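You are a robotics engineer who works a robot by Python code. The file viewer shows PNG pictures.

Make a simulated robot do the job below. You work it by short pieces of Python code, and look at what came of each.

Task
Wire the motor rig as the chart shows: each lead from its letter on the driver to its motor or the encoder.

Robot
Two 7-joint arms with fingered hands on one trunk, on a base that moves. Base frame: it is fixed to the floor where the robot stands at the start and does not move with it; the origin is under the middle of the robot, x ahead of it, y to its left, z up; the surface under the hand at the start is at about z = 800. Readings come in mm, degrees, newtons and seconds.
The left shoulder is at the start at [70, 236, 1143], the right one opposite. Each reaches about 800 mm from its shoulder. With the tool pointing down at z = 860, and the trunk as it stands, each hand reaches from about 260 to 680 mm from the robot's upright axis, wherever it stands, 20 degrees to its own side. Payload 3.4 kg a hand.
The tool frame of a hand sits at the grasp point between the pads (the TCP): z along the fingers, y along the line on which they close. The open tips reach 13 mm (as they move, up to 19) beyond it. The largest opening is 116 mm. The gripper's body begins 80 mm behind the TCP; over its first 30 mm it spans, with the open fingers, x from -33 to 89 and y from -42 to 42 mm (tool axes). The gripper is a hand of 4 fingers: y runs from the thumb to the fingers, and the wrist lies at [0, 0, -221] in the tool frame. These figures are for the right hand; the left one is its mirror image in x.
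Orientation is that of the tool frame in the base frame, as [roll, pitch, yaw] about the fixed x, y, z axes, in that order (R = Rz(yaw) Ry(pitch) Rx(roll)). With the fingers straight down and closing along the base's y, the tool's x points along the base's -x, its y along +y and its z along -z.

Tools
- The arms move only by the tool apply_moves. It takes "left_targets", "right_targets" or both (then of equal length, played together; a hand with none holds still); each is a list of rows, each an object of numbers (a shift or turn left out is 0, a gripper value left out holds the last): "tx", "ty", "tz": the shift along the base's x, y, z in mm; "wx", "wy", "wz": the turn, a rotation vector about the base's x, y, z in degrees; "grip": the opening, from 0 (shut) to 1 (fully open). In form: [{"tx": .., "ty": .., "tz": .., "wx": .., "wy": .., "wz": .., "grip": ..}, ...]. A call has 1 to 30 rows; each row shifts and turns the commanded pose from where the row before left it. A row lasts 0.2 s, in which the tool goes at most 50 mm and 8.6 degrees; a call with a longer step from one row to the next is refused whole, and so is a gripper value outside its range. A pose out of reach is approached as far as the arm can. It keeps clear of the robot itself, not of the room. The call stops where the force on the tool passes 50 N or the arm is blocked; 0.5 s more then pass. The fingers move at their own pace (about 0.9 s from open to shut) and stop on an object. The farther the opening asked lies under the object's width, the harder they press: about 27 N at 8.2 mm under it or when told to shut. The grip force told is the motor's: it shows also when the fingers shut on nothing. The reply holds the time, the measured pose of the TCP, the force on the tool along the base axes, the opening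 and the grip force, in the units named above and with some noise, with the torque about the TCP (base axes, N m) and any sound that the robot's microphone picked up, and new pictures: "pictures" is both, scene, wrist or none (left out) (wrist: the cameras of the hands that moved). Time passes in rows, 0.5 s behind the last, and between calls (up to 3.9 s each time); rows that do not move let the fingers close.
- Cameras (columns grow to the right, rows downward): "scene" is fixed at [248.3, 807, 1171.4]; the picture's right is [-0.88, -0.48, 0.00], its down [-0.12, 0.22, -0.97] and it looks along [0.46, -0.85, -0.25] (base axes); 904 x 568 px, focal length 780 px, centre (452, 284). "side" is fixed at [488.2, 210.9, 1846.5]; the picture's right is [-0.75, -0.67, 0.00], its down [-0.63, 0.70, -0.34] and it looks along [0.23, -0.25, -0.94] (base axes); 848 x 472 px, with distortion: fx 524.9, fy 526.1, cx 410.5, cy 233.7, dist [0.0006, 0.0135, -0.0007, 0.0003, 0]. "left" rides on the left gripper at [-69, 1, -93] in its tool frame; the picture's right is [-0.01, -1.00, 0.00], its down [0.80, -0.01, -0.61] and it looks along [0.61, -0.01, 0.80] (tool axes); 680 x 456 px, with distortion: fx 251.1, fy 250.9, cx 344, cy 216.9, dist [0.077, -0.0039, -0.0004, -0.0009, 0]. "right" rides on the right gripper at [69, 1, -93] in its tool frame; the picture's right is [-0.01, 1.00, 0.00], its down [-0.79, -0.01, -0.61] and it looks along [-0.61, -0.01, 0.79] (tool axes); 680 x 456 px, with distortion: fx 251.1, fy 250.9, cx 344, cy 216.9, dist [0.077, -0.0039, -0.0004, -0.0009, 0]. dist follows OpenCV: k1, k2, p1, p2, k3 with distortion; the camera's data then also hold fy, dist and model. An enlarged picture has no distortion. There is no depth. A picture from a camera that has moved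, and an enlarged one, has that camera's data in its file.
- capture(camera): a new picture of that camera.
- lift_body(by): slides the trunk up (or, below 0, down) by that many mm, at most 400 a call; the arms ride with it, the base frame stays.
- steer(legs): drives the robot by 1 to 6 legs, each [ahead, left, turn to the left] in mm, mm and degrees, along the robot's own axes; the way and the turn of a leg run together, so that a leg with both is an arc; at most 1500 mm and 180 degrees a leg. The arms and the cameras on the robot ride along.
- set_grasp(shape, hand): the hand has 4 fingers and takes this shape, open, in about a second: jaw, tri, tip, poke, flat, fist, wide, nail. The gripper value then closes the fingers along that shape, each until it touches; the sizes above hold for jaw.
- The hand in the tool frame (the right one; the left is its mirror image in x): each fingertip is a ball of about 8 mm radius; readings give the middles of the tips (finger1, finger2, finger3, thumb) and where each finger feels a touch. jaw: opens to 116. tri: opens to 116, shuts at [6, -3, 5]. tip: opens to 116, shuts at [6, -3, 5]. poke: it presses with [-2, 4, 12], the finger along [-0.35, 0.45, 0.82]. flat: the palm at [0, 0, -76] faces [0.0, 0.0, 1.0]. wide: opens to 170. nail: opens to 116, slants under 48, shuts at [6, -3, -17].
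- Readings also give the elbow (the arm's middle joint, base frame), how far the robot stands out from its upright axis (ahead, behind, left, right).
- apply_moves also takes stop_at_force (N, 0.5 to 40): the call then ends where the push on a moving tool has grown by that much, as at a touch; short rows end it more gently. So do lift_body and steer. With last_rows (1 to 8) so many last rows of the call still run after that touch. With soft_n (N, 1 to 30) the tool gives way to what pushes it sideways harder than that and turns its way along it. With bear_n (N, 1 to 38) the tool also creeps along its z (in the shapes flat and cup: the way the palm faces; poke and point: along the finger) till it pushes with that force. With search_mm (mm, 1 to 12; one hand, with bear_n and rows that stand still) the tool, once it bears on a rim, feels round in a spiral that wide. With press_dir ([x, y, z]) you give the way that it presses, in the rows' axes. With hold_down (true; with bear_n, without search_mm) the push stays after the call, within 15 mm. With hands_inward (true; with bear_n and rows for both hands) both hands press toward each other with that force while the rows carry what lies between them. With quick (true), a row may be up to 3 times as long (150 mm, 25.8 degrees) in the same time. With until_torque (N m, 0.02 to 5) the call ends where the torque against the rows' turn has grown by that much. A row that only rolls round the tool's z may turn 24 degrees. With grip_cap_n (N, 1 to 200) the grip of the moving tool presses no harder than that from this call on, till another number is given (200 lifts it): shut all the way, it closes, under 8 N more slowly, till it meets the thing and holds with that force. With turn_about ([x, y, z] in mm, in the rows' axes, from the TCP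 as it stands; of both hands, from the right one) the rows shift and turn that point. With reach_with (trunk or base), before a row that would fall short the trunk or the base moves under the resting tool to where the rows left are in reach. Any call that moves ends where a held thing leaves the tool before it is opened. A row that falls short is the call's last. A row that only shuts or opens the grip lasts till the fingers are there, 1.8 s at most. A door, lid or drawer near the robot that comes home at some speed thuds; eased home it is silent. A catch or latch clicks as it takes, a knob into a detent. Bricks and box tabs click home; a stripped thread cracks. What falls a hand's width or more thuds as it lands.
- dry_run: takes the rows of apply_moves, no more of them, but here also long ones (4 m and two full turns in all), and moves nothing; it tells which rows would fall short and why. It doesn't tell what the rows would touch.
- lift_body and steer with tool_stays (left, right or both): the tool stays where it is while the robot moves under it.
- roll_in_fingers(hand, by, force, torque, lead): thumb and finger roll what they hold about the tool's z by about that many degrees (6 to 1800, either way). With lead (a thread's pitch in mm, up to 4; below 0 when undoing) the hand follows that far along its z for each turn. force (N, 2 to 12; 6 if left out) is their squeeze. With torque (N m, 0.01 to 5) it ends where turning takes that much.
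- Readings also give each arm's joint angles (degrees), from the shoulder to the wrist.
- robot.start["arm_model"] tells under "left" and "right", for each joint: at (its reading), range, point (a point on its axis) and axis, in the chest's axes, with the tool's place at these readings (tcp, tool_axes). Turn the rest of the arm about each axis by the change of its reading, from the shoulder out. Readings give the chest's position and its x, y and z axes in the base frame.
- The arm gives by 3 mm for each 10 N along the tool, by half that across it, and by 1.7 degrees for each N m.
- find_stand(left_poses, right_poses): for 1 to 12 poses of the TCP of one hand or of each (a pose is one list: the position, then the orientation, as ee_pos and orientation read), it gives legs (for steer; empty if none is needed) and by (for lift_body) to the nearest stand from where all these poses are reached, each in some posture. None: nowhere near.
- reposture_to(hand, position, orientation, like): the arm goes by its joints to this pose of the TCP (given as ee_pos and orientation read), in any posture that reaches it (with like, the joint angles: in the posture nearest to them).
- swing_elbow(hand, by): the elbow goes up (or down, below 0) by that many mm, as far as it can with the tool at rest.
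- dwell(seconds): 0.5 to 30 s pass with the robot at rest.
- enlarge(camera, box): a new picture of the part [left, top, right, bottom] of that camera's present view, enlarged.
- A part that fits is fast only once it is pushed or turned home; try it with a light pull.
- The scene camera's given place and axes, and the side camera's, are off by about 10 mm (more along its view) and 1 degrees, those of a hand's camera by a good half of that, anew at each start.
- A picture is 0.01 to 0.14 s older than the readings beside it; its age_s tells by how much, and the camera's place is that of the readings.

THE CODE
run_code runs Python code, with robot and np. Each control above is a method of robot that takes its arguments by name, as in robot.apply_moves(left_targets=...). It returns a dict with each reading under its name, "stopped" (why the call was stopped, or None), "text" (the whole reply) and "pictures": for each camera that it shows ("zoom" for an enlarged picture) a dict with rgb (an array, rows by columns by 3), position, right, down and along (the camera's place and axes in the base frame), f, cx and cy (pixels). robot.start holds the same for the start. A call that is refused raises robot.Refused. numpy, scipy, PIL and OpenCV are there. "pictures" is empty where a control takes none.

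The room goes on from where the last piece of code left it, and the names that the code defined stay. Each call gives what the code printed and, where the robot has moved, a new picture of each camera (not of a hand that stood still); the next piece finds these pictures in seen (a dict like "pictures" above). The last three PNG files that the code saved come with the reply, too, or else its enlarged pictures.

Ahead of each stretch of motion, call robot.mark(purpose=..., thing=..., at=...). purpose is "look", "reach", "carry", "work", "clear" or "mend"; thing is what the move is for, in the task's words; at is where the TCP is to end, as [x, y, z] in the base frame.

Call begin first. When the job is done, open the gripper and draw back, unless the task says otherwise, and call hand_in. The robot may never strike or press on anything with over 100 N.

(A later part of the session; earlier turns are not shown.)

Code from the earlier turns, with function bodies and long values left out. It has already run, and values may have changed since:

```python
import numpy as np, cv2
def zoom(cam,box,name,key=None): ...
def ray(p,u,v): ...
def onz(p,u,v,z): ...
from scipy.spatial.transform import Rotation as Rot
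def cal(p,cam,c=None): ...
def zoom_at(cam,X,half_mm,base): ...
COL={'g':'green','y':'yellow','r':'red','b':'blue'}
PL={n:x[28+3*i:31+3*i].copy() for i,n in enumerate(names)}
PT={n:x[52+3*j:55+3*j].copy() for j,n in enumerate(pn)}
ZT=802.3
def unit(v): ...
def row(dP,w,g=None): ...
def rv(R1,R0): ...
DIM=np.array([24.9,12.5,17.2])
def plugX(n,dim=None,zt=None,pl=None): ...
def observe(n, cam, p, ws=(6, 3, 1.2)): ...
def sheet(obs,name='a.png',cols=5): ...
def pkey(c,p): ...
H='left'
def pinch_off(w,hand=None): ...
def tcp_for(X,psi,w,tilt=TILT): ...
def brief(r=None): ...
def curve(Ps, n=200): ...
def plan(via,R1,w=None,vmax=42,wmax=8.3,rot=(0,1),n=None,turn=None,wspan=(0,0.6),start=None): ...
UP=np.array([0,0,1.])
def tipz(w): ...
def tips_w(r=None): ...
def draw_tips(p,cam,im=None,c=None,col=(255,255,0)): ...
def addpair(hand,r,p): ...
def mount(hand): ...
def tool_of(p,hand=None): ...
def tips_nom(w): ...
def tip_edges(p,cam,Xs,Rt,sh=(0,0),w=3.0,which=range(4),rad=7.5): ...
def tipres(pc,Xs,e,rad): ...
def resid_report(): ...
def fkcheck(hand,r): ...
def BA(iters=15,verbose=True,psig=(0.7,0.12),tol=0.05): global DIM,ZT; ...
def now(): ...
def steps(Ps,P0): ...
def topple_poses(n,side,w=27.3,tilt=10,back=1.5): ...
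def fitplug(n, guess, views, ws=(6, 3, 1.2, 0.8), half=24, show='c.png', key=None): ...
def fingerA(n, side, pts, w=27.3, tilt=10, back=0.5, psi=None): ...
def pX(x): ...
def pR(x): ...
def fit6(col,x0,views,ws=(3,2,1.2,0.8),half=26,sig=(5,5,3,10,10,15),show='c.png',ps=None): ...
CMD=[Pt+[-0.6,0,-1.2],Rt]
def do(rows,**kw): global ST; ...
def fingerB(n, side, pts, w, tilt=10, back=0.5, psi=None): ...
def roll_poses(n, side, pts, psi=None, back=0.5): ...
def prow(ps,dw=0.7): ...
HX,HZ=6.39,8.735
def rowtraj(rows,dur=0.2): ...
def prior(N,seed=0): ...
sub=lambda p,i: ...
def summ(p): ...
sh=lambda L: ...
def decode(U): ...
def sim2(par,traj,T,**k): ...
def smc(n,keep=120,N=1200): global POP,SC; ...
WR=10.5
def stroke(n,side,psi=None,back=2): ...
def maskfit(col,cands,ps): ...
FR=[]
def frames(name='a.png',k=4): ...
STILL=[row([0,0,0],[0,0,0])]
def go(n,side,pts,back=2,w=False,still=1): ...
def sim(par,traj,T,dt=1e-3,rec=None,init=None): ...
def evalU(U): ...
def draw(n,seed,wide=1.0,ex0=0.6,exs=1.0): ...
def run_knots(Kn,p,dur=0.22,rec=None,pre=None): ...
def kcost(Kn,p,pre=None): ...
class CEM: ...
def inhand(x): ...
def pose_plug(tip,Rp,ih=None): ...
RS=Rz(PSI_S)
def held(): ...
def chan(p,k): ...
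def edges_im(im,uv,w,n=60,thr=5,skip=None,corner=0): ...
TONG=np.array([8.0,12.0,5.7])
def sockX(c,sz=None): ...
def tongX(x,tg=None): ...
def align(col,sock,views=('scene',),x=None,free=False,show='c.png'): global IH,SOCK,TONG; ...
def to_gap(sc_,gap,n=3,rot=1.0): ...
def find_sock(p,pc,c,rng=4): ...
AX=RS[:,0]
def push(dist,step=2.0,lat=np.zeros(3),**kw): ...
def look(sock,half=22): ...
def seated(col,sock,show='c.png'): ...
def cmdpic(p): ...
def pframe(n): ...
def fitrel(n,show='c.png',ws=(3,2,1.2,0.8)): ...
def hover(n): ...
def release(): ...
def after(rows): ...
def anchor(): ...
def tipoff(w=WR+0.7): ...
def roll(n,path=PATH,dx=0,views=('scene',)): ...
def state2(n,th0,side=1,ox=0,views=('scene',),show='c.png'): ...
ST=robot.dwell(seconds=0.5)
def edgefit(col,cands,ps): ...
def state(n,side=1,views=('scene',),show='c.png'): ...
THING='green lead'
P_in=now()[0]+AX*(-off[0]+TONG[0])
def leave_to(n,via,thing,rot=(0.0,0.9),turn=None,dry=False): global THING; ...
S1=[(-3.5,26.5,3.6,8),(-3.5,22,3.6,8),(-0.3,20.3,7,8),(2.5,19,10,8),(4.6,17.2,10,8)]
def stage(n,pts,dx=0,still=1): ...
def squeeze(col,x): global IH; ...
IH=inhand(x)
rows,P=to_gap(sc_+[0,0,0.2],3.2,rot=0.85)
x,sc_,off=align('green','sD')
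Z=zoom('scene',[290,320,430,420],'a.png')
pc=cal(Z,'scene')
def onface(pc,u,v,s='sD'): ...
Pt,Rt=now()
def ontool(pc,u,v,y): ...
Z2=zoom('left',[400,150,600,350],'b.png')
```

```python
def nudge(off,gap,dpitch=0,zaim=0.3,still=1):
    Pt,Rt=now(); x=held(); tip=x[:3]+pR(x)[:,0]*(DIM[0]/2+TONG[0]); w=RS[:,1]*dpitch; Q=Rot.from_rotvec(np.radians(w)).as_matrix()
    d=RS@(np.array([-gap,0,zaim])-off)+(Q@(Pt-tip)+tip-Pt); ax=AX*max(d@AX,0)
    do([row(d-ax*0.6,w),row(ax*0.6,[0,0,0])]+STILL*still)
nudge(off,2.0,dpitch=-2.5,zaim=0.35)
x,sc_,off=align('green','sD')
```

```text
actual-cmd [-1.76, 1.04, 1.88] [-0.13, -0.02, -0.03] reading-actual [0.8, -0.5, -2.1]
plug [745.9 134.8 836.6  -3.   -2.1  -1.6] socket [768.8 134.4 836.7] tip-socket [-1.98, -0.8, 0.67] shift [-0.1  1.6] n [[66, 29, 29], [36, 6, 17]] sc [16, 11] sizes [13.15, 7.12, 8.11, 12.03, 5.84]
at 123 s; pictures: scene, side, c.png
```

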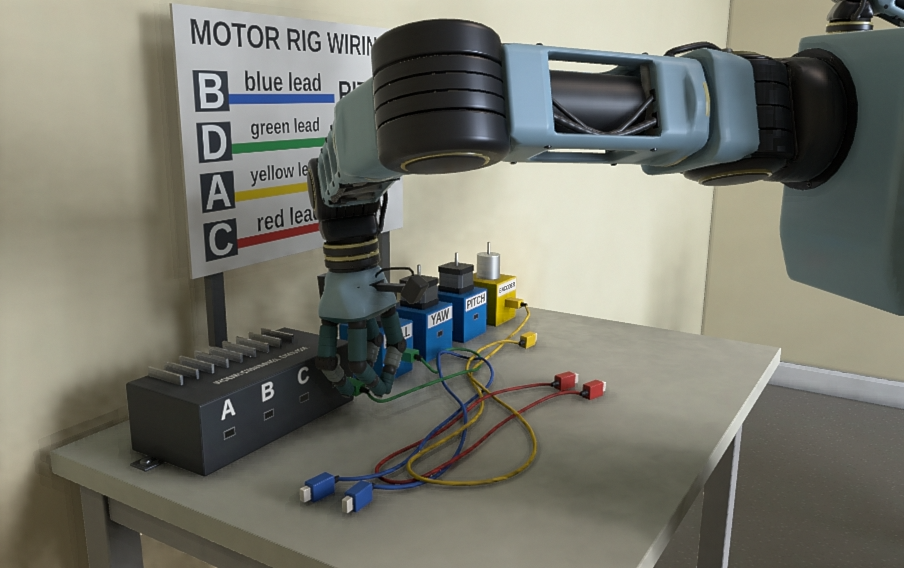

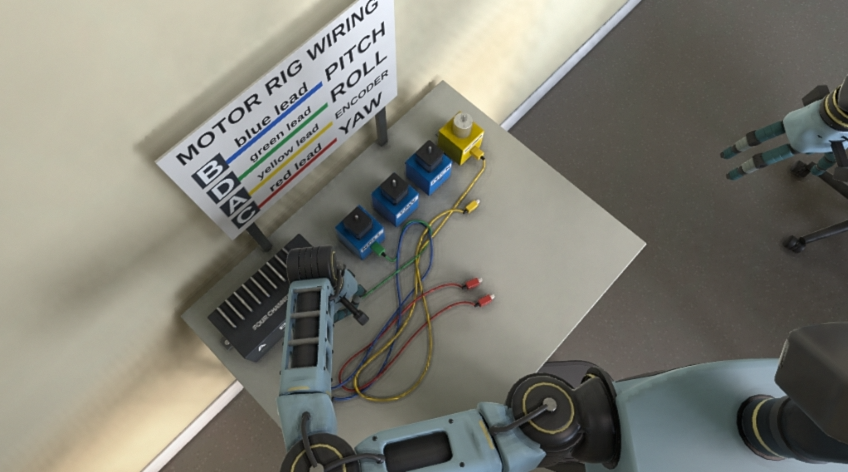

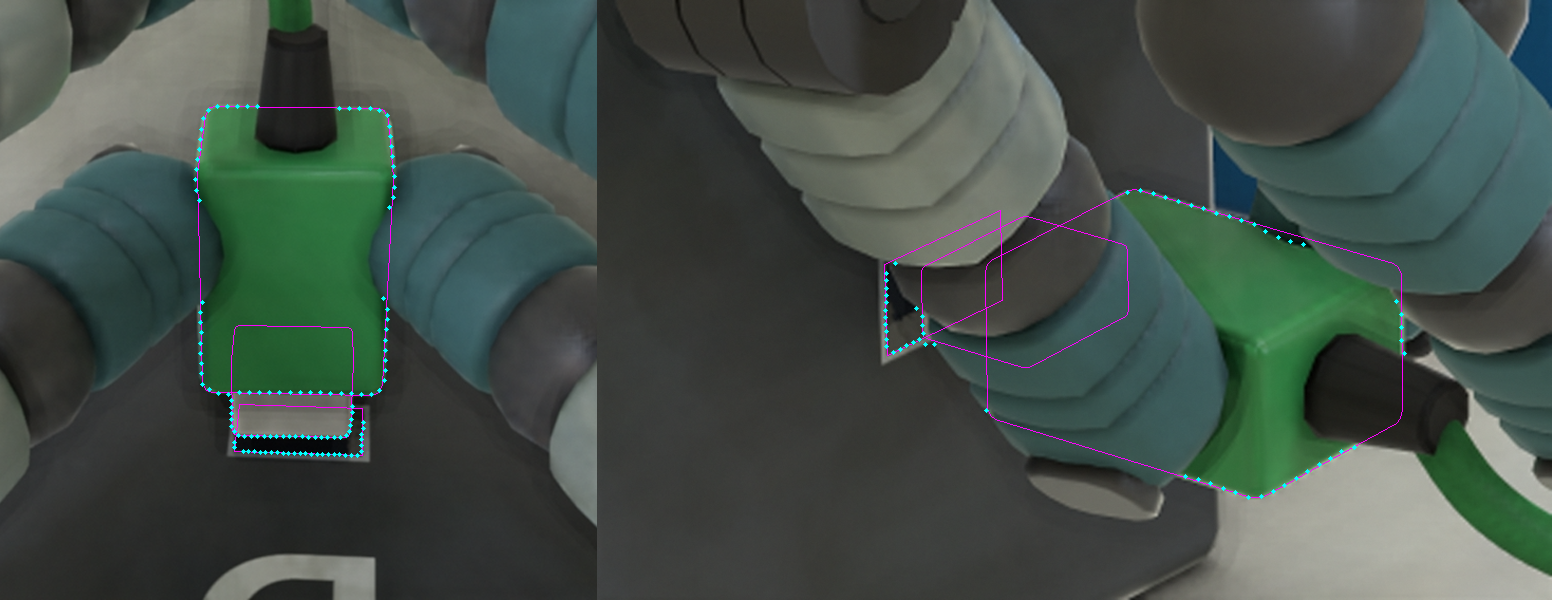

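```python
def insert(col,sock,off,zaim=0.3,extra=5.8,F=16):
    global P_in
    P_in=now()[0]+AX*(-off[0]+TONG[0]); robot.mark(purpose='work',thing=THING,at=P_in.round().tolist())
    lat=-RS@((off-[0,0,zaim])*[0,1,1]); dist=-off[0]+TONG[0]+extra; n=int(np.ceil(dist/2.5))
    rows=[row(lat+AX*0.3,[0,0,0])]+[row(AX*(dist-0.3)/n,[0,0,0]) for i in range(n)]
    do(rows+STILL*2,stop_at_force=F); brief(); print('short by',RS.T@(P_in-now()[0])); return seated(col,sock)
d=insert('green','sD',off)
```

```text
actual-cmd [-6.81, 1.6, 1.82] [0.1, 0.18, 0.0] reading-actual [1.8, -0.9, -0.3]
t 124.8 stopped None | tcp [737.2 136.  843.4] ori [177.9, 5.2, -3.6] | pinch [755.5 134.9 837.7] w 2.0 gf 19.6 F [-11.8, 1.0, 2.0] M [0.0, 0.04, 0.02]
  q [72.8, 105.1, -90.1, 103.5, -84.2, 75.3, 129.2] elbow [529.1, 323.8, 1151.0] tips [[-18.9, 7.0, 4.0], [18.9, 13.4, 3.7], [18.7, -13.7, 4.3], [-19.1, -2.9, 3.5]]
   ['left_mean force: [-11.71, 0.94, 2.64]', 'left_touch: [-, [18.6, 8.6, 3.9], [19.0, -9.2, 3.9], -]', "left joints allow a turn about the tool's z of: [300.0, -40.0]", 'heard: snap']
short by [-0.7 -1.1  0.4]
plug [755.5 135.5 835.9  -2.4  -0.8  -1.5] shift [-0.2  0.6] [('left', 67), ('scene', 30)]
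front face - socket [-0.5 -0.   0.8]
at 125 s; pictures: scene, left, side, c.png
```

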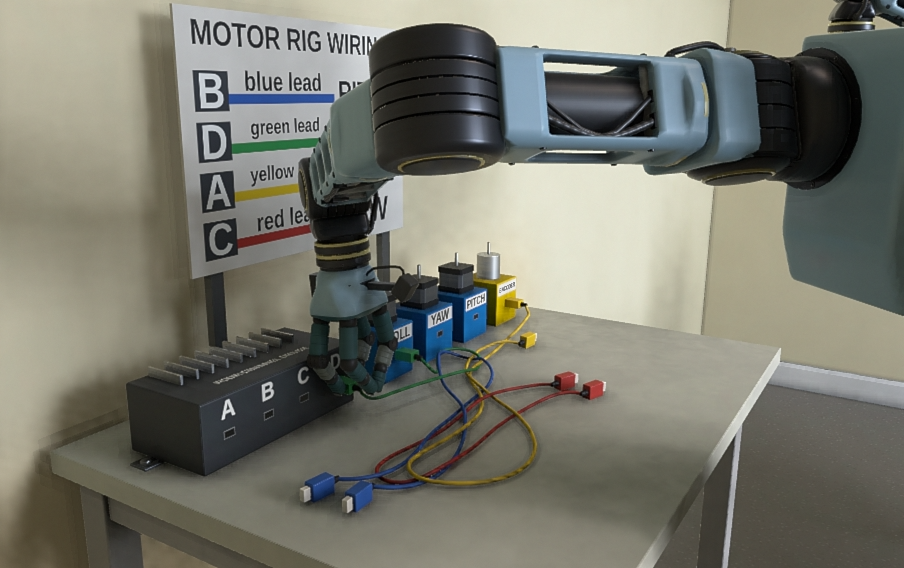

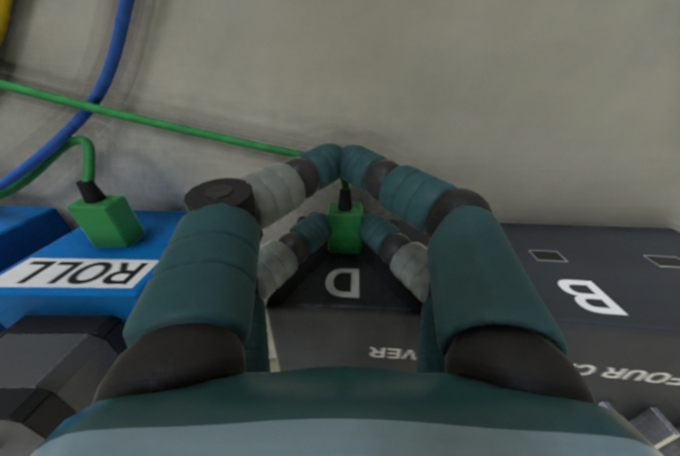

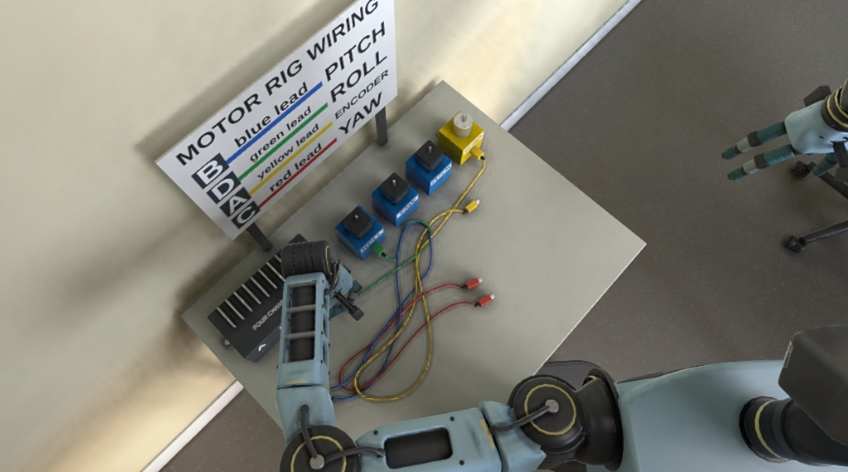

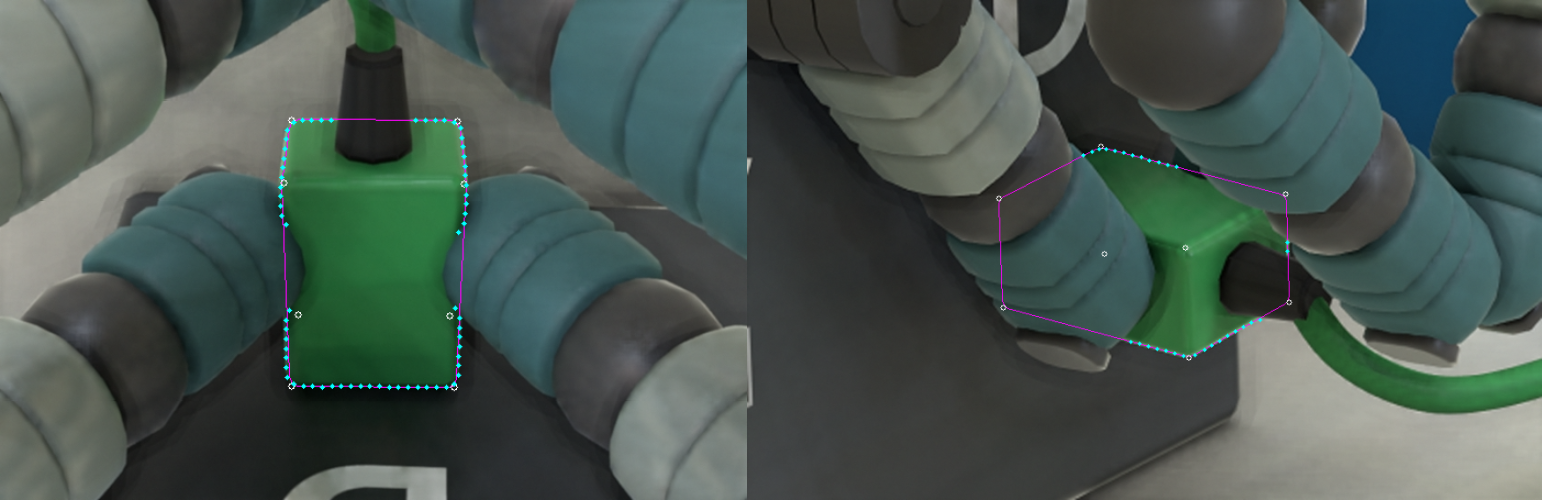

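```python
def tug(col,sock):
    F=-np.array(ST[H+'_mean force'])@AX; dist=(F+4.0)/1.85; robot.mark(purpose='work',thing=THING,at=(CMD[0]-AX*dist).round().tolist())
    do([row(-AX*dist*k,[0,0,0]) for k in (0.4,0.35,0.25)]+STILL*2); brief(); return seated(col,sock,show='b.png')
d=tug('green','sD')
a=zoom('scene',[400,295,620,450],'a.png'); b=zoom('side',[340,170,540,370],'c.png')
```

```text
actual-cmd [0.61, 1.05, 0.45] [-0.16, -0.3, -0.06] reading-actual [0.2, -0.3, 1.1]
t 125.9 stopped None | tcp [734.5 136.5 843.4] ori [177.8, 4.9, -3.5] | pinch [752.9 135.4 837.8] w 2.0 gf 19.7 F [4.2, 0.4, 1.1] M [0.0, -0.03, -0.01]
  q [72.6, 106.4, -89.9, 105.4, -84.6, 74.8, 129.9] elbow [526.9, 329.9, 1156.6] tips [[-18.9, 7.0, 4.0], [18.9, 13.4, 3.7], [18.7, -13.7, 4.3], [-19.1, -2.9, 3.5]]
   ['left_mean force: [3.91, 0.19, 1.21]', 'left_touch: [-, [19.4, 9.0, 3.9], [19.2, -9.0, 3.5], -]', "left joints allow a turn about the tool's z of: [300.0, -40.0]"]
plug [755.5 135.2 835.1  -2.8  -1.5  -2. ] shift [-0.3  0.3] [('left', 68), ('scene', 32)]
front face - socket [-0.4 -0.4  0.2]
at 126 s; pictures: scene, side, b.png, a.png, c.png
```

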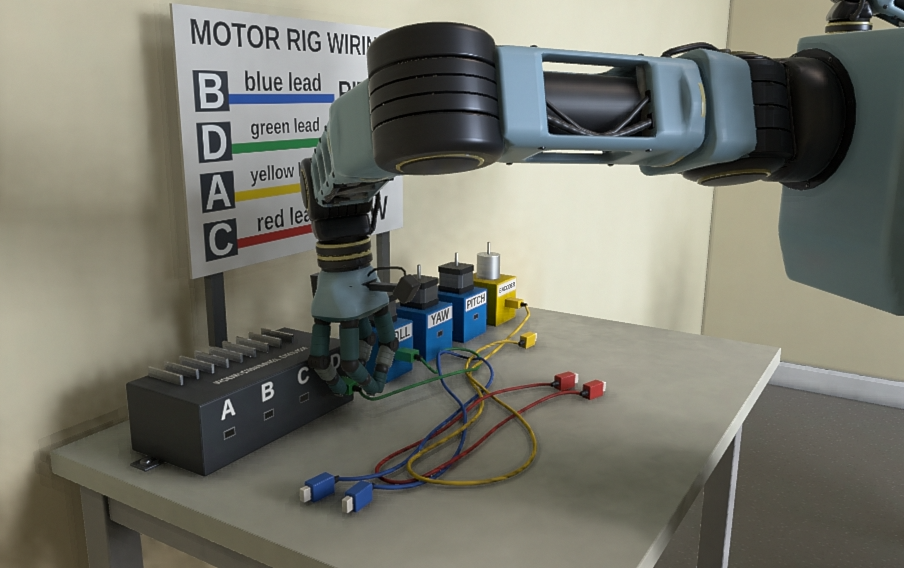

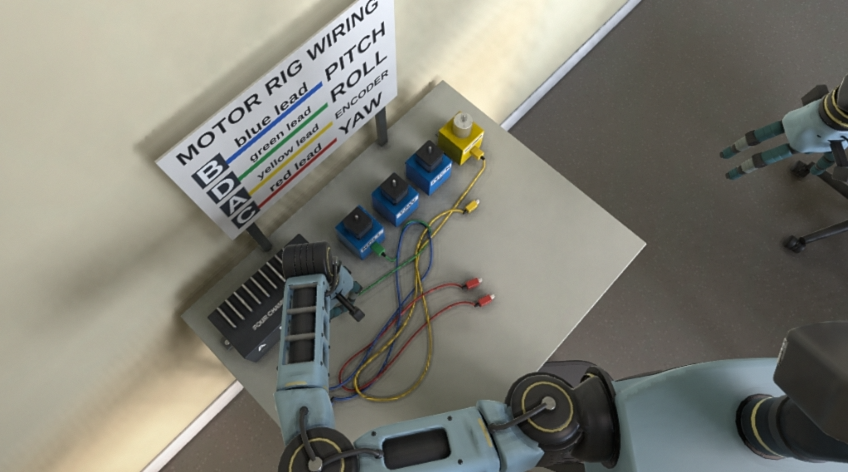

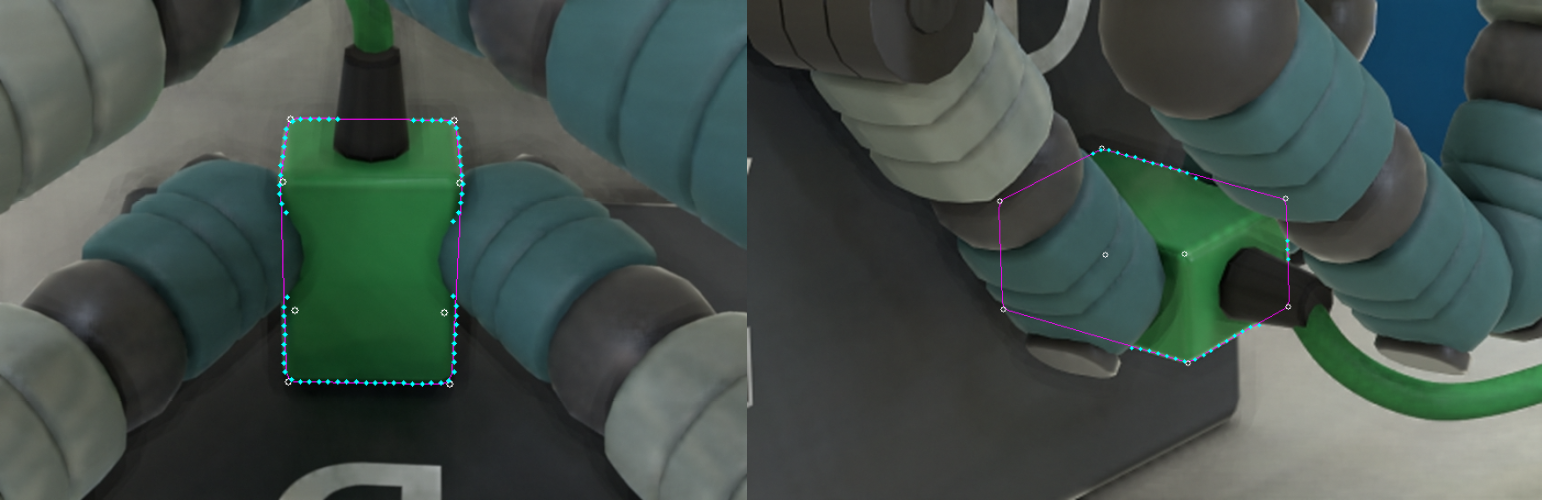

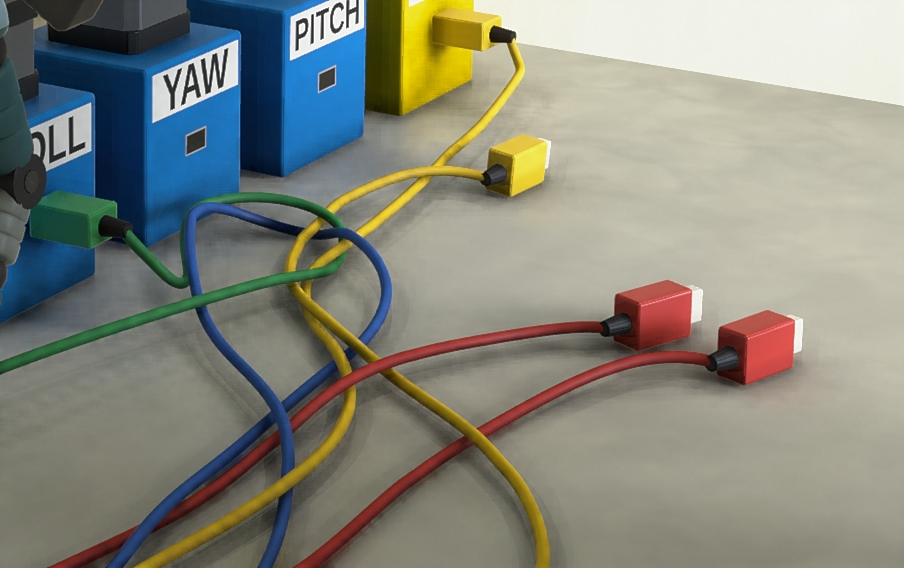

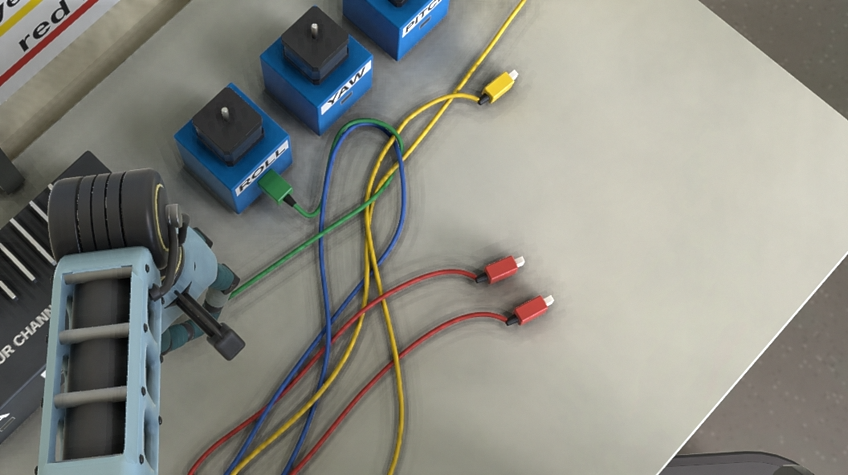

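```python
pc=cal(seen['scene'],'scene')
for n,uv,ps_ in (('r1',(566,381),-111),('r2',(594,390),-111),('y2',(529,340),-98)):
    g=onz(pc,*uv,ZT+9); fitplug(n,[g[0],g[1],ps_],['scene','side'],show=None)
c,a,l=pframe('r1'); d=pframe('r2')[0]-c; print('r2 rel',d@a,d@l)
```

```text
r1 [ 562.7  -64.  -115.4] [('scene', 82, 0.05), ('side', 82, 0.04)]
r2 [ 522.2  -53.  -111. ] [('scene', 83, 0.05), ('side', 82, 0.04)]
y2 [ 669.2 -192.9  -98.9] [('scene', 83, 0.19), ('side', 65, 0.11)]
r2 rel 7.459028846534616 -41.33649720416158
at 126 s; pictures: 645_zoom.png, 647_zoom.png, 649_zoom.png
```

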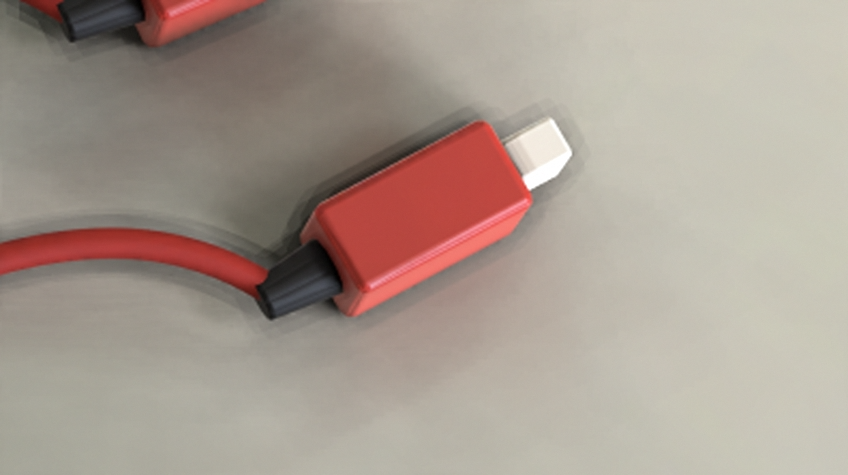

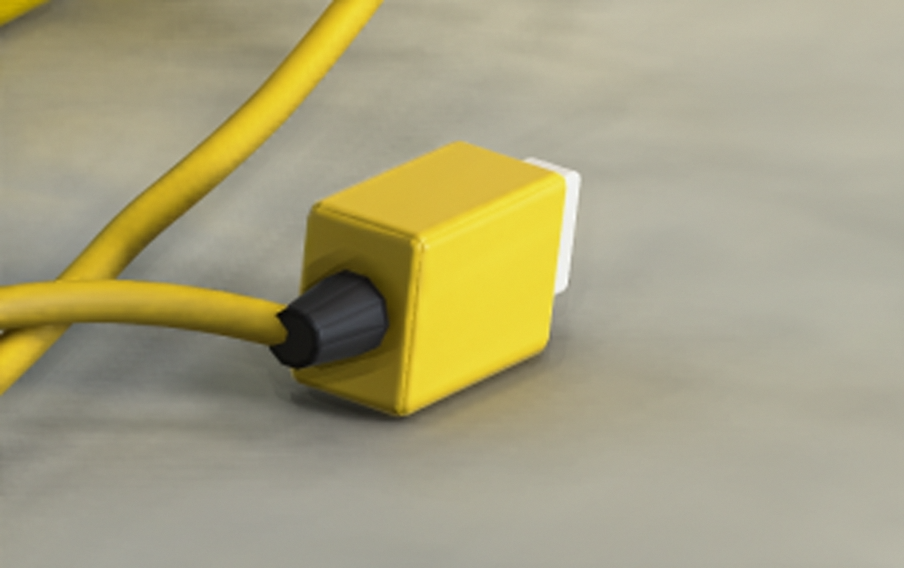

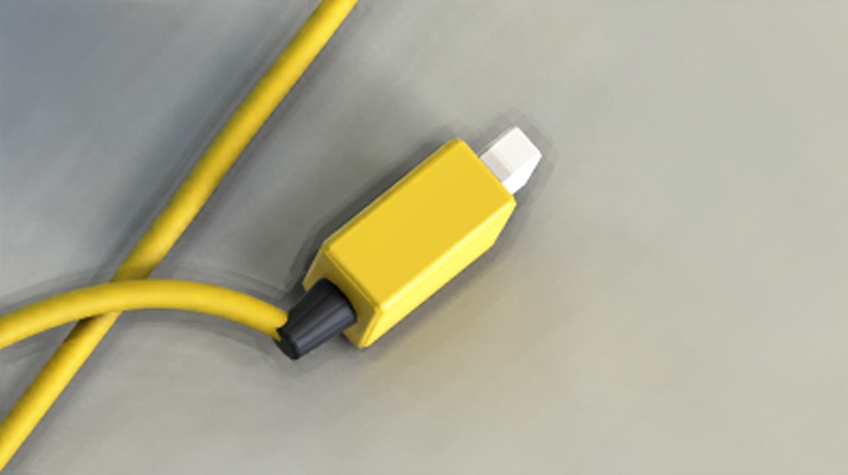

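```python
if leave_to('r1',lambda S,P:[S+[-35,-20,18],[630,30,893],P+[6,12,25]],'red lead'):
    print(anchor()); fitrel('r1'); TO=tipoff(); print(TO)
```

```text
21 every row is in reach
left fingertips at the last pose, as now bent (base frame): [[563.0, -19.0, 840.0], [541.0, -51.0, 834.0], [566.0, -63.0, 836.0], [572.0, -24.0, 842.0]]
actual-cmd [-2.37, 0.47, 0.26] [-0.22, -0.2, -0.05] reading-actual [1.0, 0.9, 0.3]
actual-cmd [-1.15, -1.51, 0.37] [0.05, -0.01, -0.22] reading-actual [-1.3, -0.7, 1.3]
t 131.0 stopped None | tcp [559.5 -42.5 843.1] ori [-176.5, 8.1, -115.1] | pinch [552.9 -59.3 835.7] w 10.8 gf 0.0 F [0.3, 0.5, 0.8] M [0.02, 0.0, 0.0]
  q [65.6, 77.3, -84.1, 140.3, -111.7, 90.5, 84.6] elbow [607.8, 228.9, 1110.4] tips [[-19.0, 13.6, 4.3], [18.7, 12.5, 4.4], [19.1, -14.3, 5.2], [-18.7, -13.6, 4.7]]
   ["left joints allow a turn about the tool's z of: [250.0, -80.0]"]
[-1.8 -1.9  1. ]
r1 [563.39, -66.23, -114.39, -0.01] moved [0.7, -2.2, 1.0, -0.0] 46 edges, res 0.12
[-0.27, -0.26]
at 131 s; pictures: scene, left, side, c.png
```

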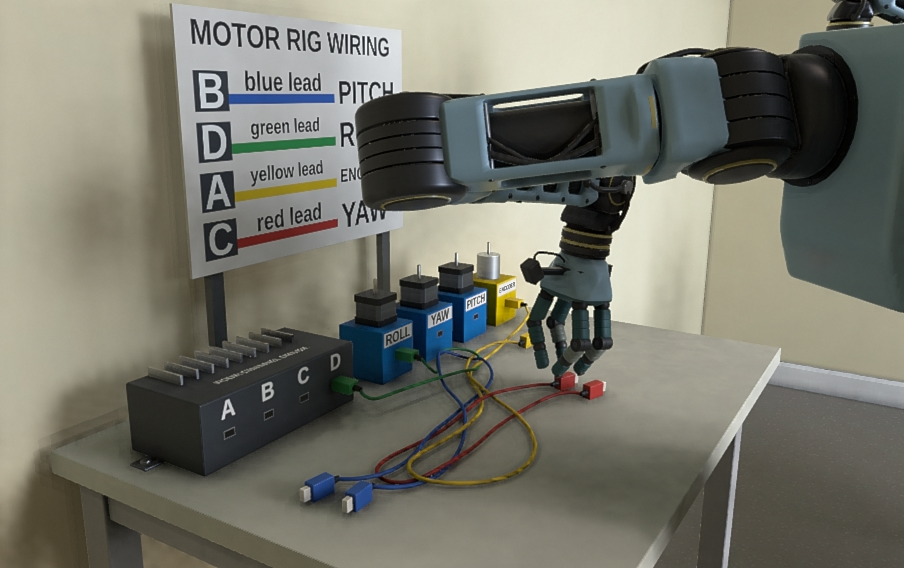

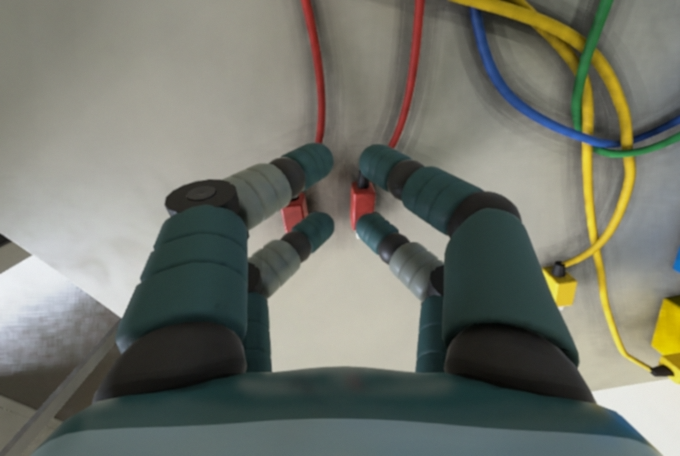

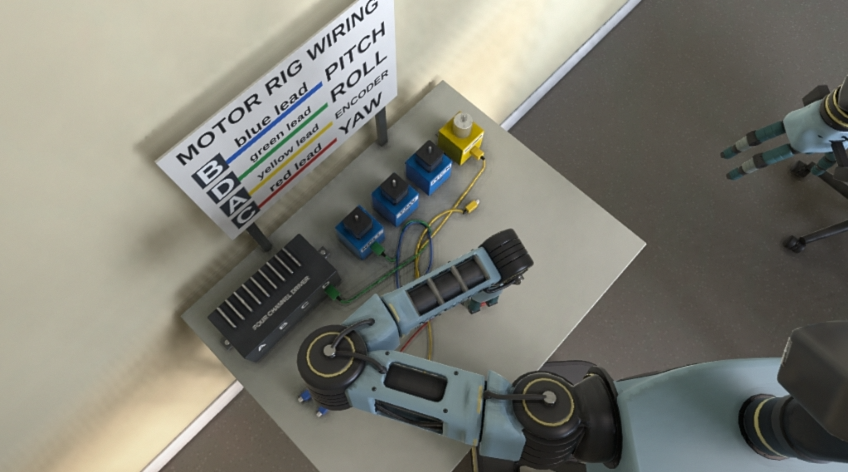

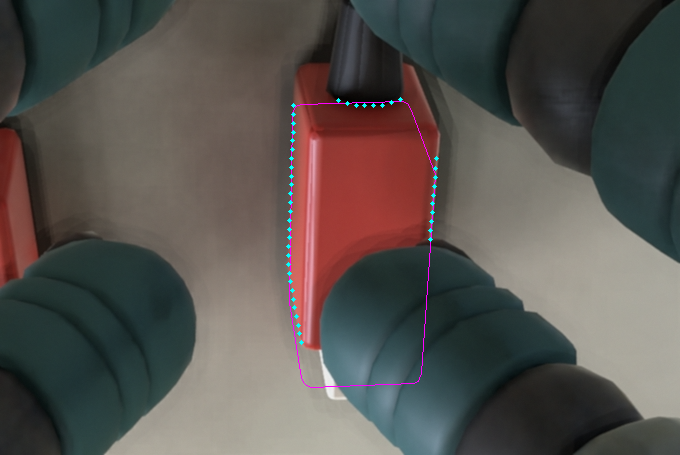

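```python
_fitrel=fitrel
def fitrel(n,show='c.png'):
    base=cmdpic(robot.capture(camera=H)['pictures'][H]); p=cmdpic(zoom_at(H,plugX(n).mean(0),26,base)); c,a,l=pframe(n)
    cands=[np.array([*(c+a*i+l*j+UP*HZ),PL[n][2]+k,0,90]) for i in np.arange(-7,7.1,1) for j in np.arange(-5,5.1,1) for k in (-3,0,3)]
    x=edgefit(COL[n[0]],cands,[(H,p)]); print('coarse',(x[:2]-c[:2]).round(1)); PL[n]=np.array([x[0],x[1],x[3]]); _fitrel(n,show,ws=(1.5,1.0,0.7))
fitrel('r1')
```

```text
coarse [2.1 4.6]
r1 [565.22, -62.19, -115.37, -0.19] moved [-0.2, -0.5, 2.0, -0.2] 60 edges, res 0.04
at 131 s; pictures: c.png
```

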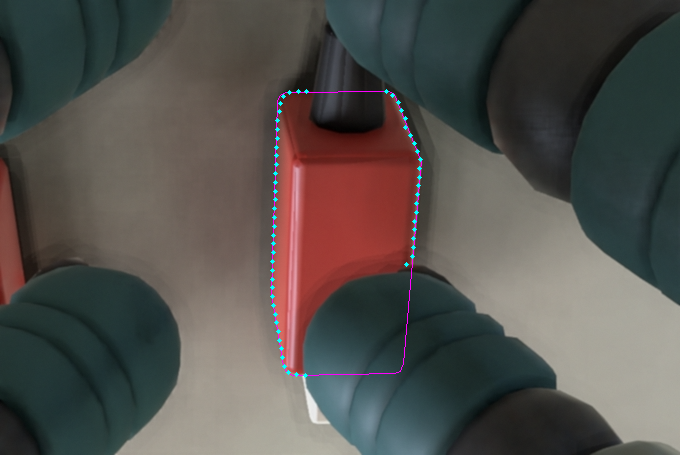

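```python
BACK=3.5
FR.clear(); robot.mark(purpose='reach',thing=THING,at=roll_poses('r1',1,[(14.5,11,11.5,14.5,7)],back=BACK)[0][0].round().tolist())
DX=0.25-TO[0]; th,O,A,x=stage('r1',S1,DX)
def stage2(n,dx):
    ps=roll_poses(n,1,[(x_+dx+0.39,z_,r_,w_,t_) for x_,z_,r_,w_,t_ in [(6.5,15.3,10,WR,8),(8.3,13.2,12,WR,8),(13.8,11.2,11.5,14.5,7)]],back=BACK)
    do(prow([(P,R,None if w==WR else w) for P,R,w in ps])+STILL); return state(n)
if 30<th<50 and abs(O[0])<3: th,O,A,x=stage2('r1',DX)
frames(k=2)
```

```text
actual-cmd [0.16, 0.6, 0.57] [-0.1, 0.24, -0.15] reading-actual [-1.3, -0.4, -1.6]
plug [ 564.2  -58.6  812.  -123.2    0.2   80.6] shift [-0.   0.2] [('left', 68), ('scene', 14)]
  theta 9 O [-4.   0.7] A [ 8.1 17.4] u -9.2 dn 1.0 B [-21.7  12.6] C1 [-16.6   2.8] F lat 0.9 z 0.5 inst 0.9,0.5 touch [[0.8, 17.5], [-15.2, 11.8]] gf 0.0 tipsy [13.6, 13.9, -16.3, -13.6]
at 133 s; pictures: scene, left, side, c.png, a.png
```

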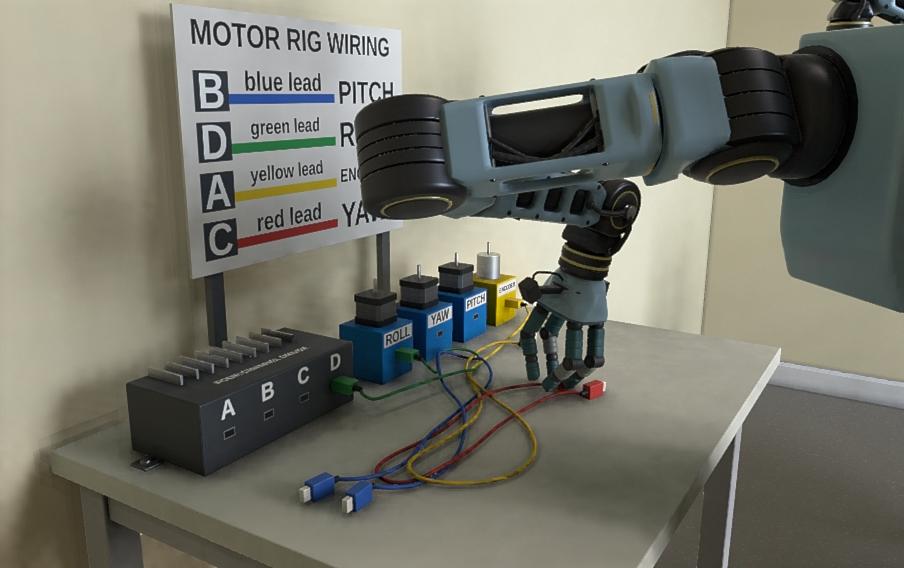

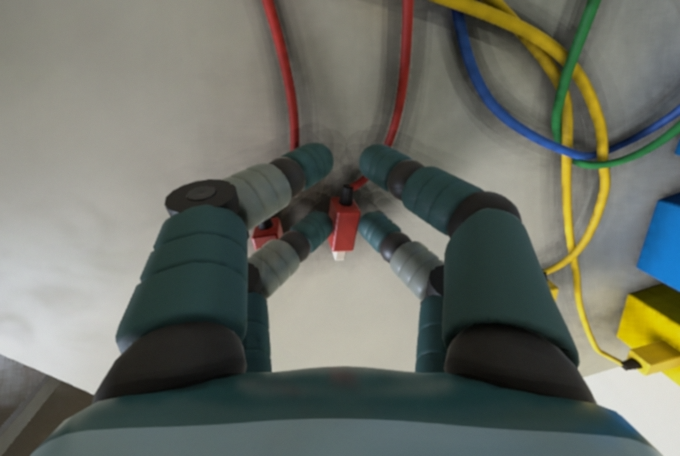

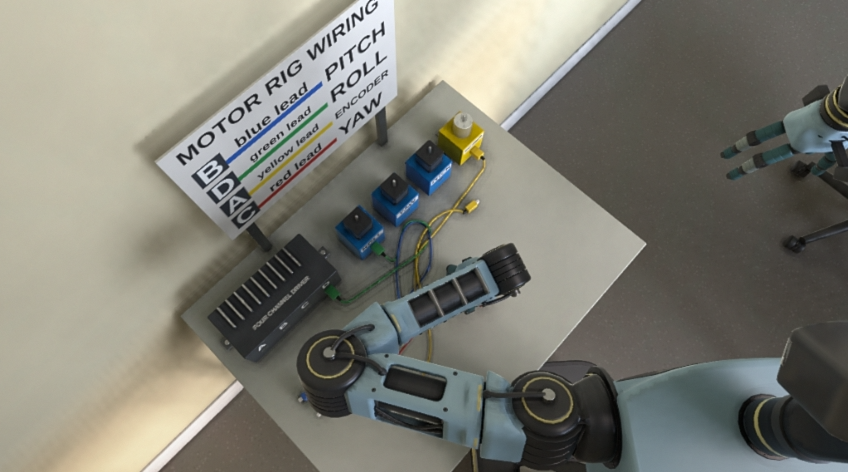

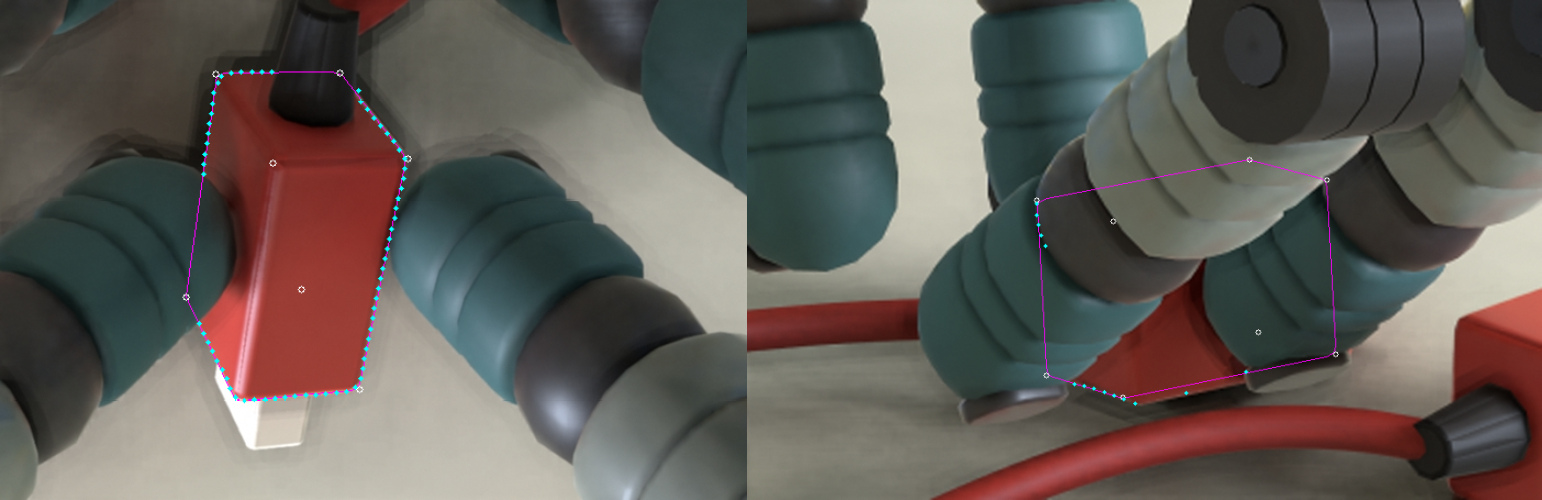

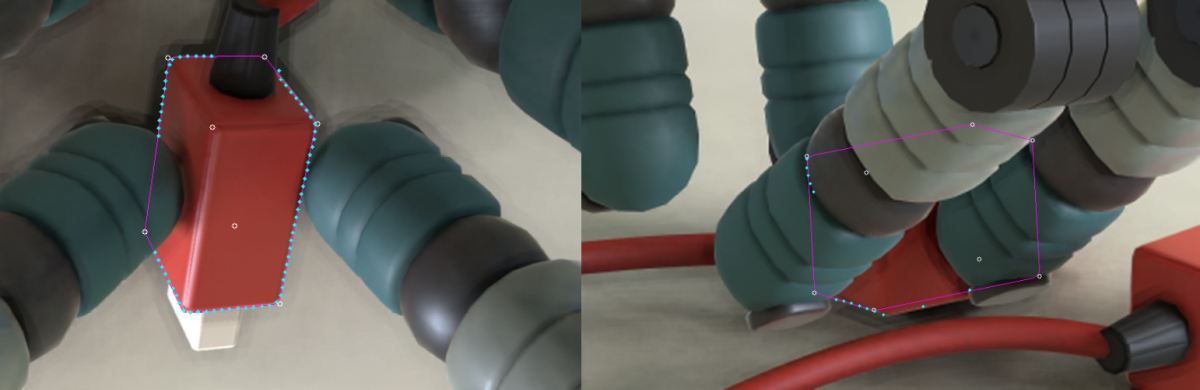

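```python
PL['r1']=np.array([564.8,-59.5,-121.]); 
ps=roll_poses('r1',1,[(8.5,19,9,16,8),(7,27,6,16,8),(0,31,4,WR,8),(-3.6,30,3.6,WR,8)],back=BACK)
robot.mark(purpose='mend',thing=THING,at=ps[-1][0].round().tolist())
c_=CMD[0].copy(); rows=prow(ps); print([[round(q[k],1) for k in('tx','ty','tz','wz')] for q in rows])
```

```text
[[1.9, 1.7, 1.6, -5.6], [-1.0, 0.6, 8.9, 0.0], [-3.5, 2.1, 4.8, -0.0], [-3.0, 1.8, -0.9, -0.0]]
at 133 s; pictures: none, as the robot has not moved
```

```python
PL['r1']=np.array([565.22,-62.19,-115.37])
ps=roll_poses('r1',1,[(8,19,9,16,8),(6.5,28,6,16,8),(-2,31.5,4,WR,8),(-6,30.5,3.6,WR,8)],back=BACK+2)
robot.mark(purpose='mend',thing=THING,at=ps[-1][0].round().tolist())
do(prow(ps)+STILL)
PL['r1']=np.array([564.2,-58.6,-119.]); print(anchor()); fitrel('r1'); TO=tipoff(); print(TO)
```

```text
actual-cmd [-2.0, -1.45, -0.12] [0.1, 0.19, -0.14] reading-actual [0.3, 1.5, 0.6]
[-1.8 -0.7  0.2]
coarse [ 0.9 -0.5]
r1 [564.9, -59.41, -122.42, -0.12] moved [-0.2, -0.3, -0.4, -0.1] 58 edges, res 0.05
[-0.96, -0.72]
at 134 s; pictures: scene, left, side, c.png
```

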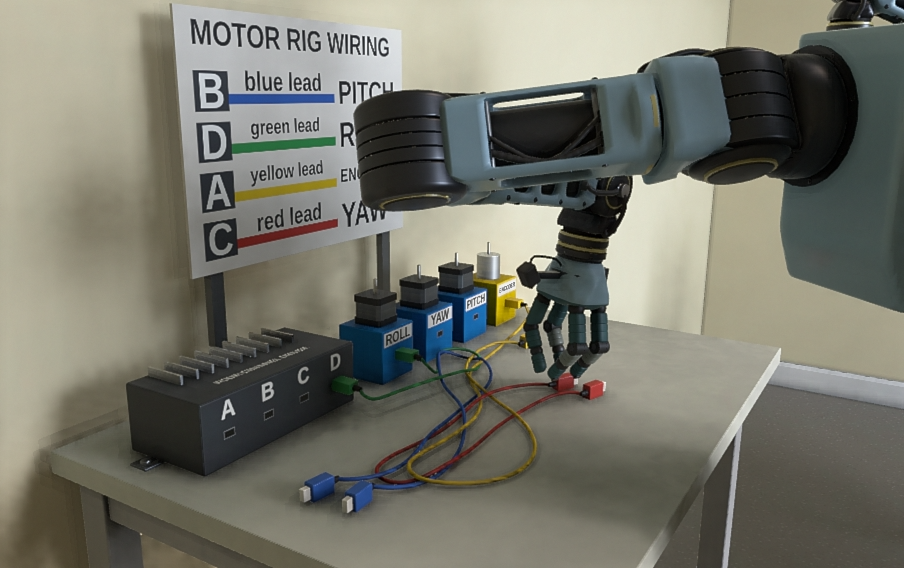

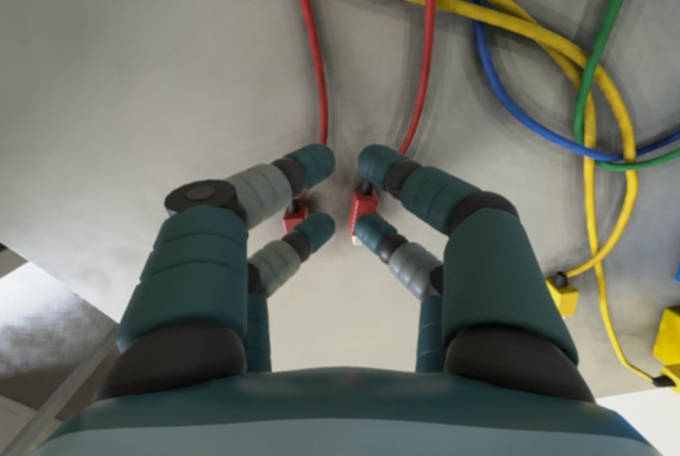

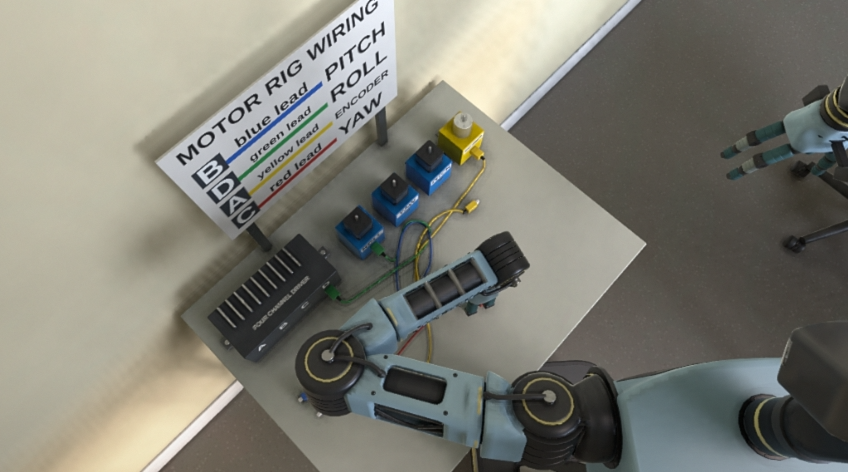

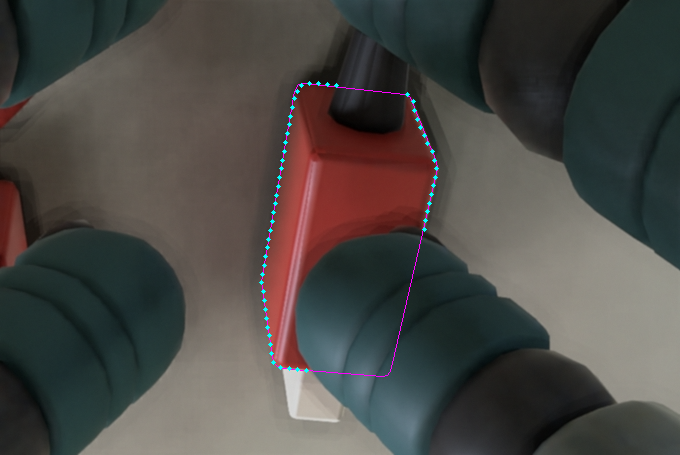

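```python
FR.clear(); robot.mark(purpose='reach',thing=THING,at=roll_poses('r1',1,[(14.5,11,11.5,14.5,7)],back=BACK)[0][0].round().tolist())
DX=-0.35-TO[0]; th,O,A,x=stage('r1',[(-3.5,28,3.6,8),(-3.5,25,3.6,8),(-3.5,22,3.6,8)],DX)
```

```text
actual-cmd [-0.02, 0.09, 3.21] [-0.47, -0.11, 0.26] reading-actual [-0.5, -0.8, -0.2]
plug [ 563.9  -59.8  810.8 -122.8   -0.2   90. ] shift [0.7 0.3] [('left', 60), ('scene', 44)]
  theta -0 O [-0.6  0.4] A [-3.3 26.4] u 2.6 dn 8.6 B [-28.9  24.6] C1 [-13.4   0.4] F lat 1.3 z 5.3 inst 1.3,5.3 touch [[-1.6, 16.4], None] gf 0.0 tipsy [12.5, 12.8, -12.9, -12.6]
at 135 s; pictures: scene, left, side, c.png
```

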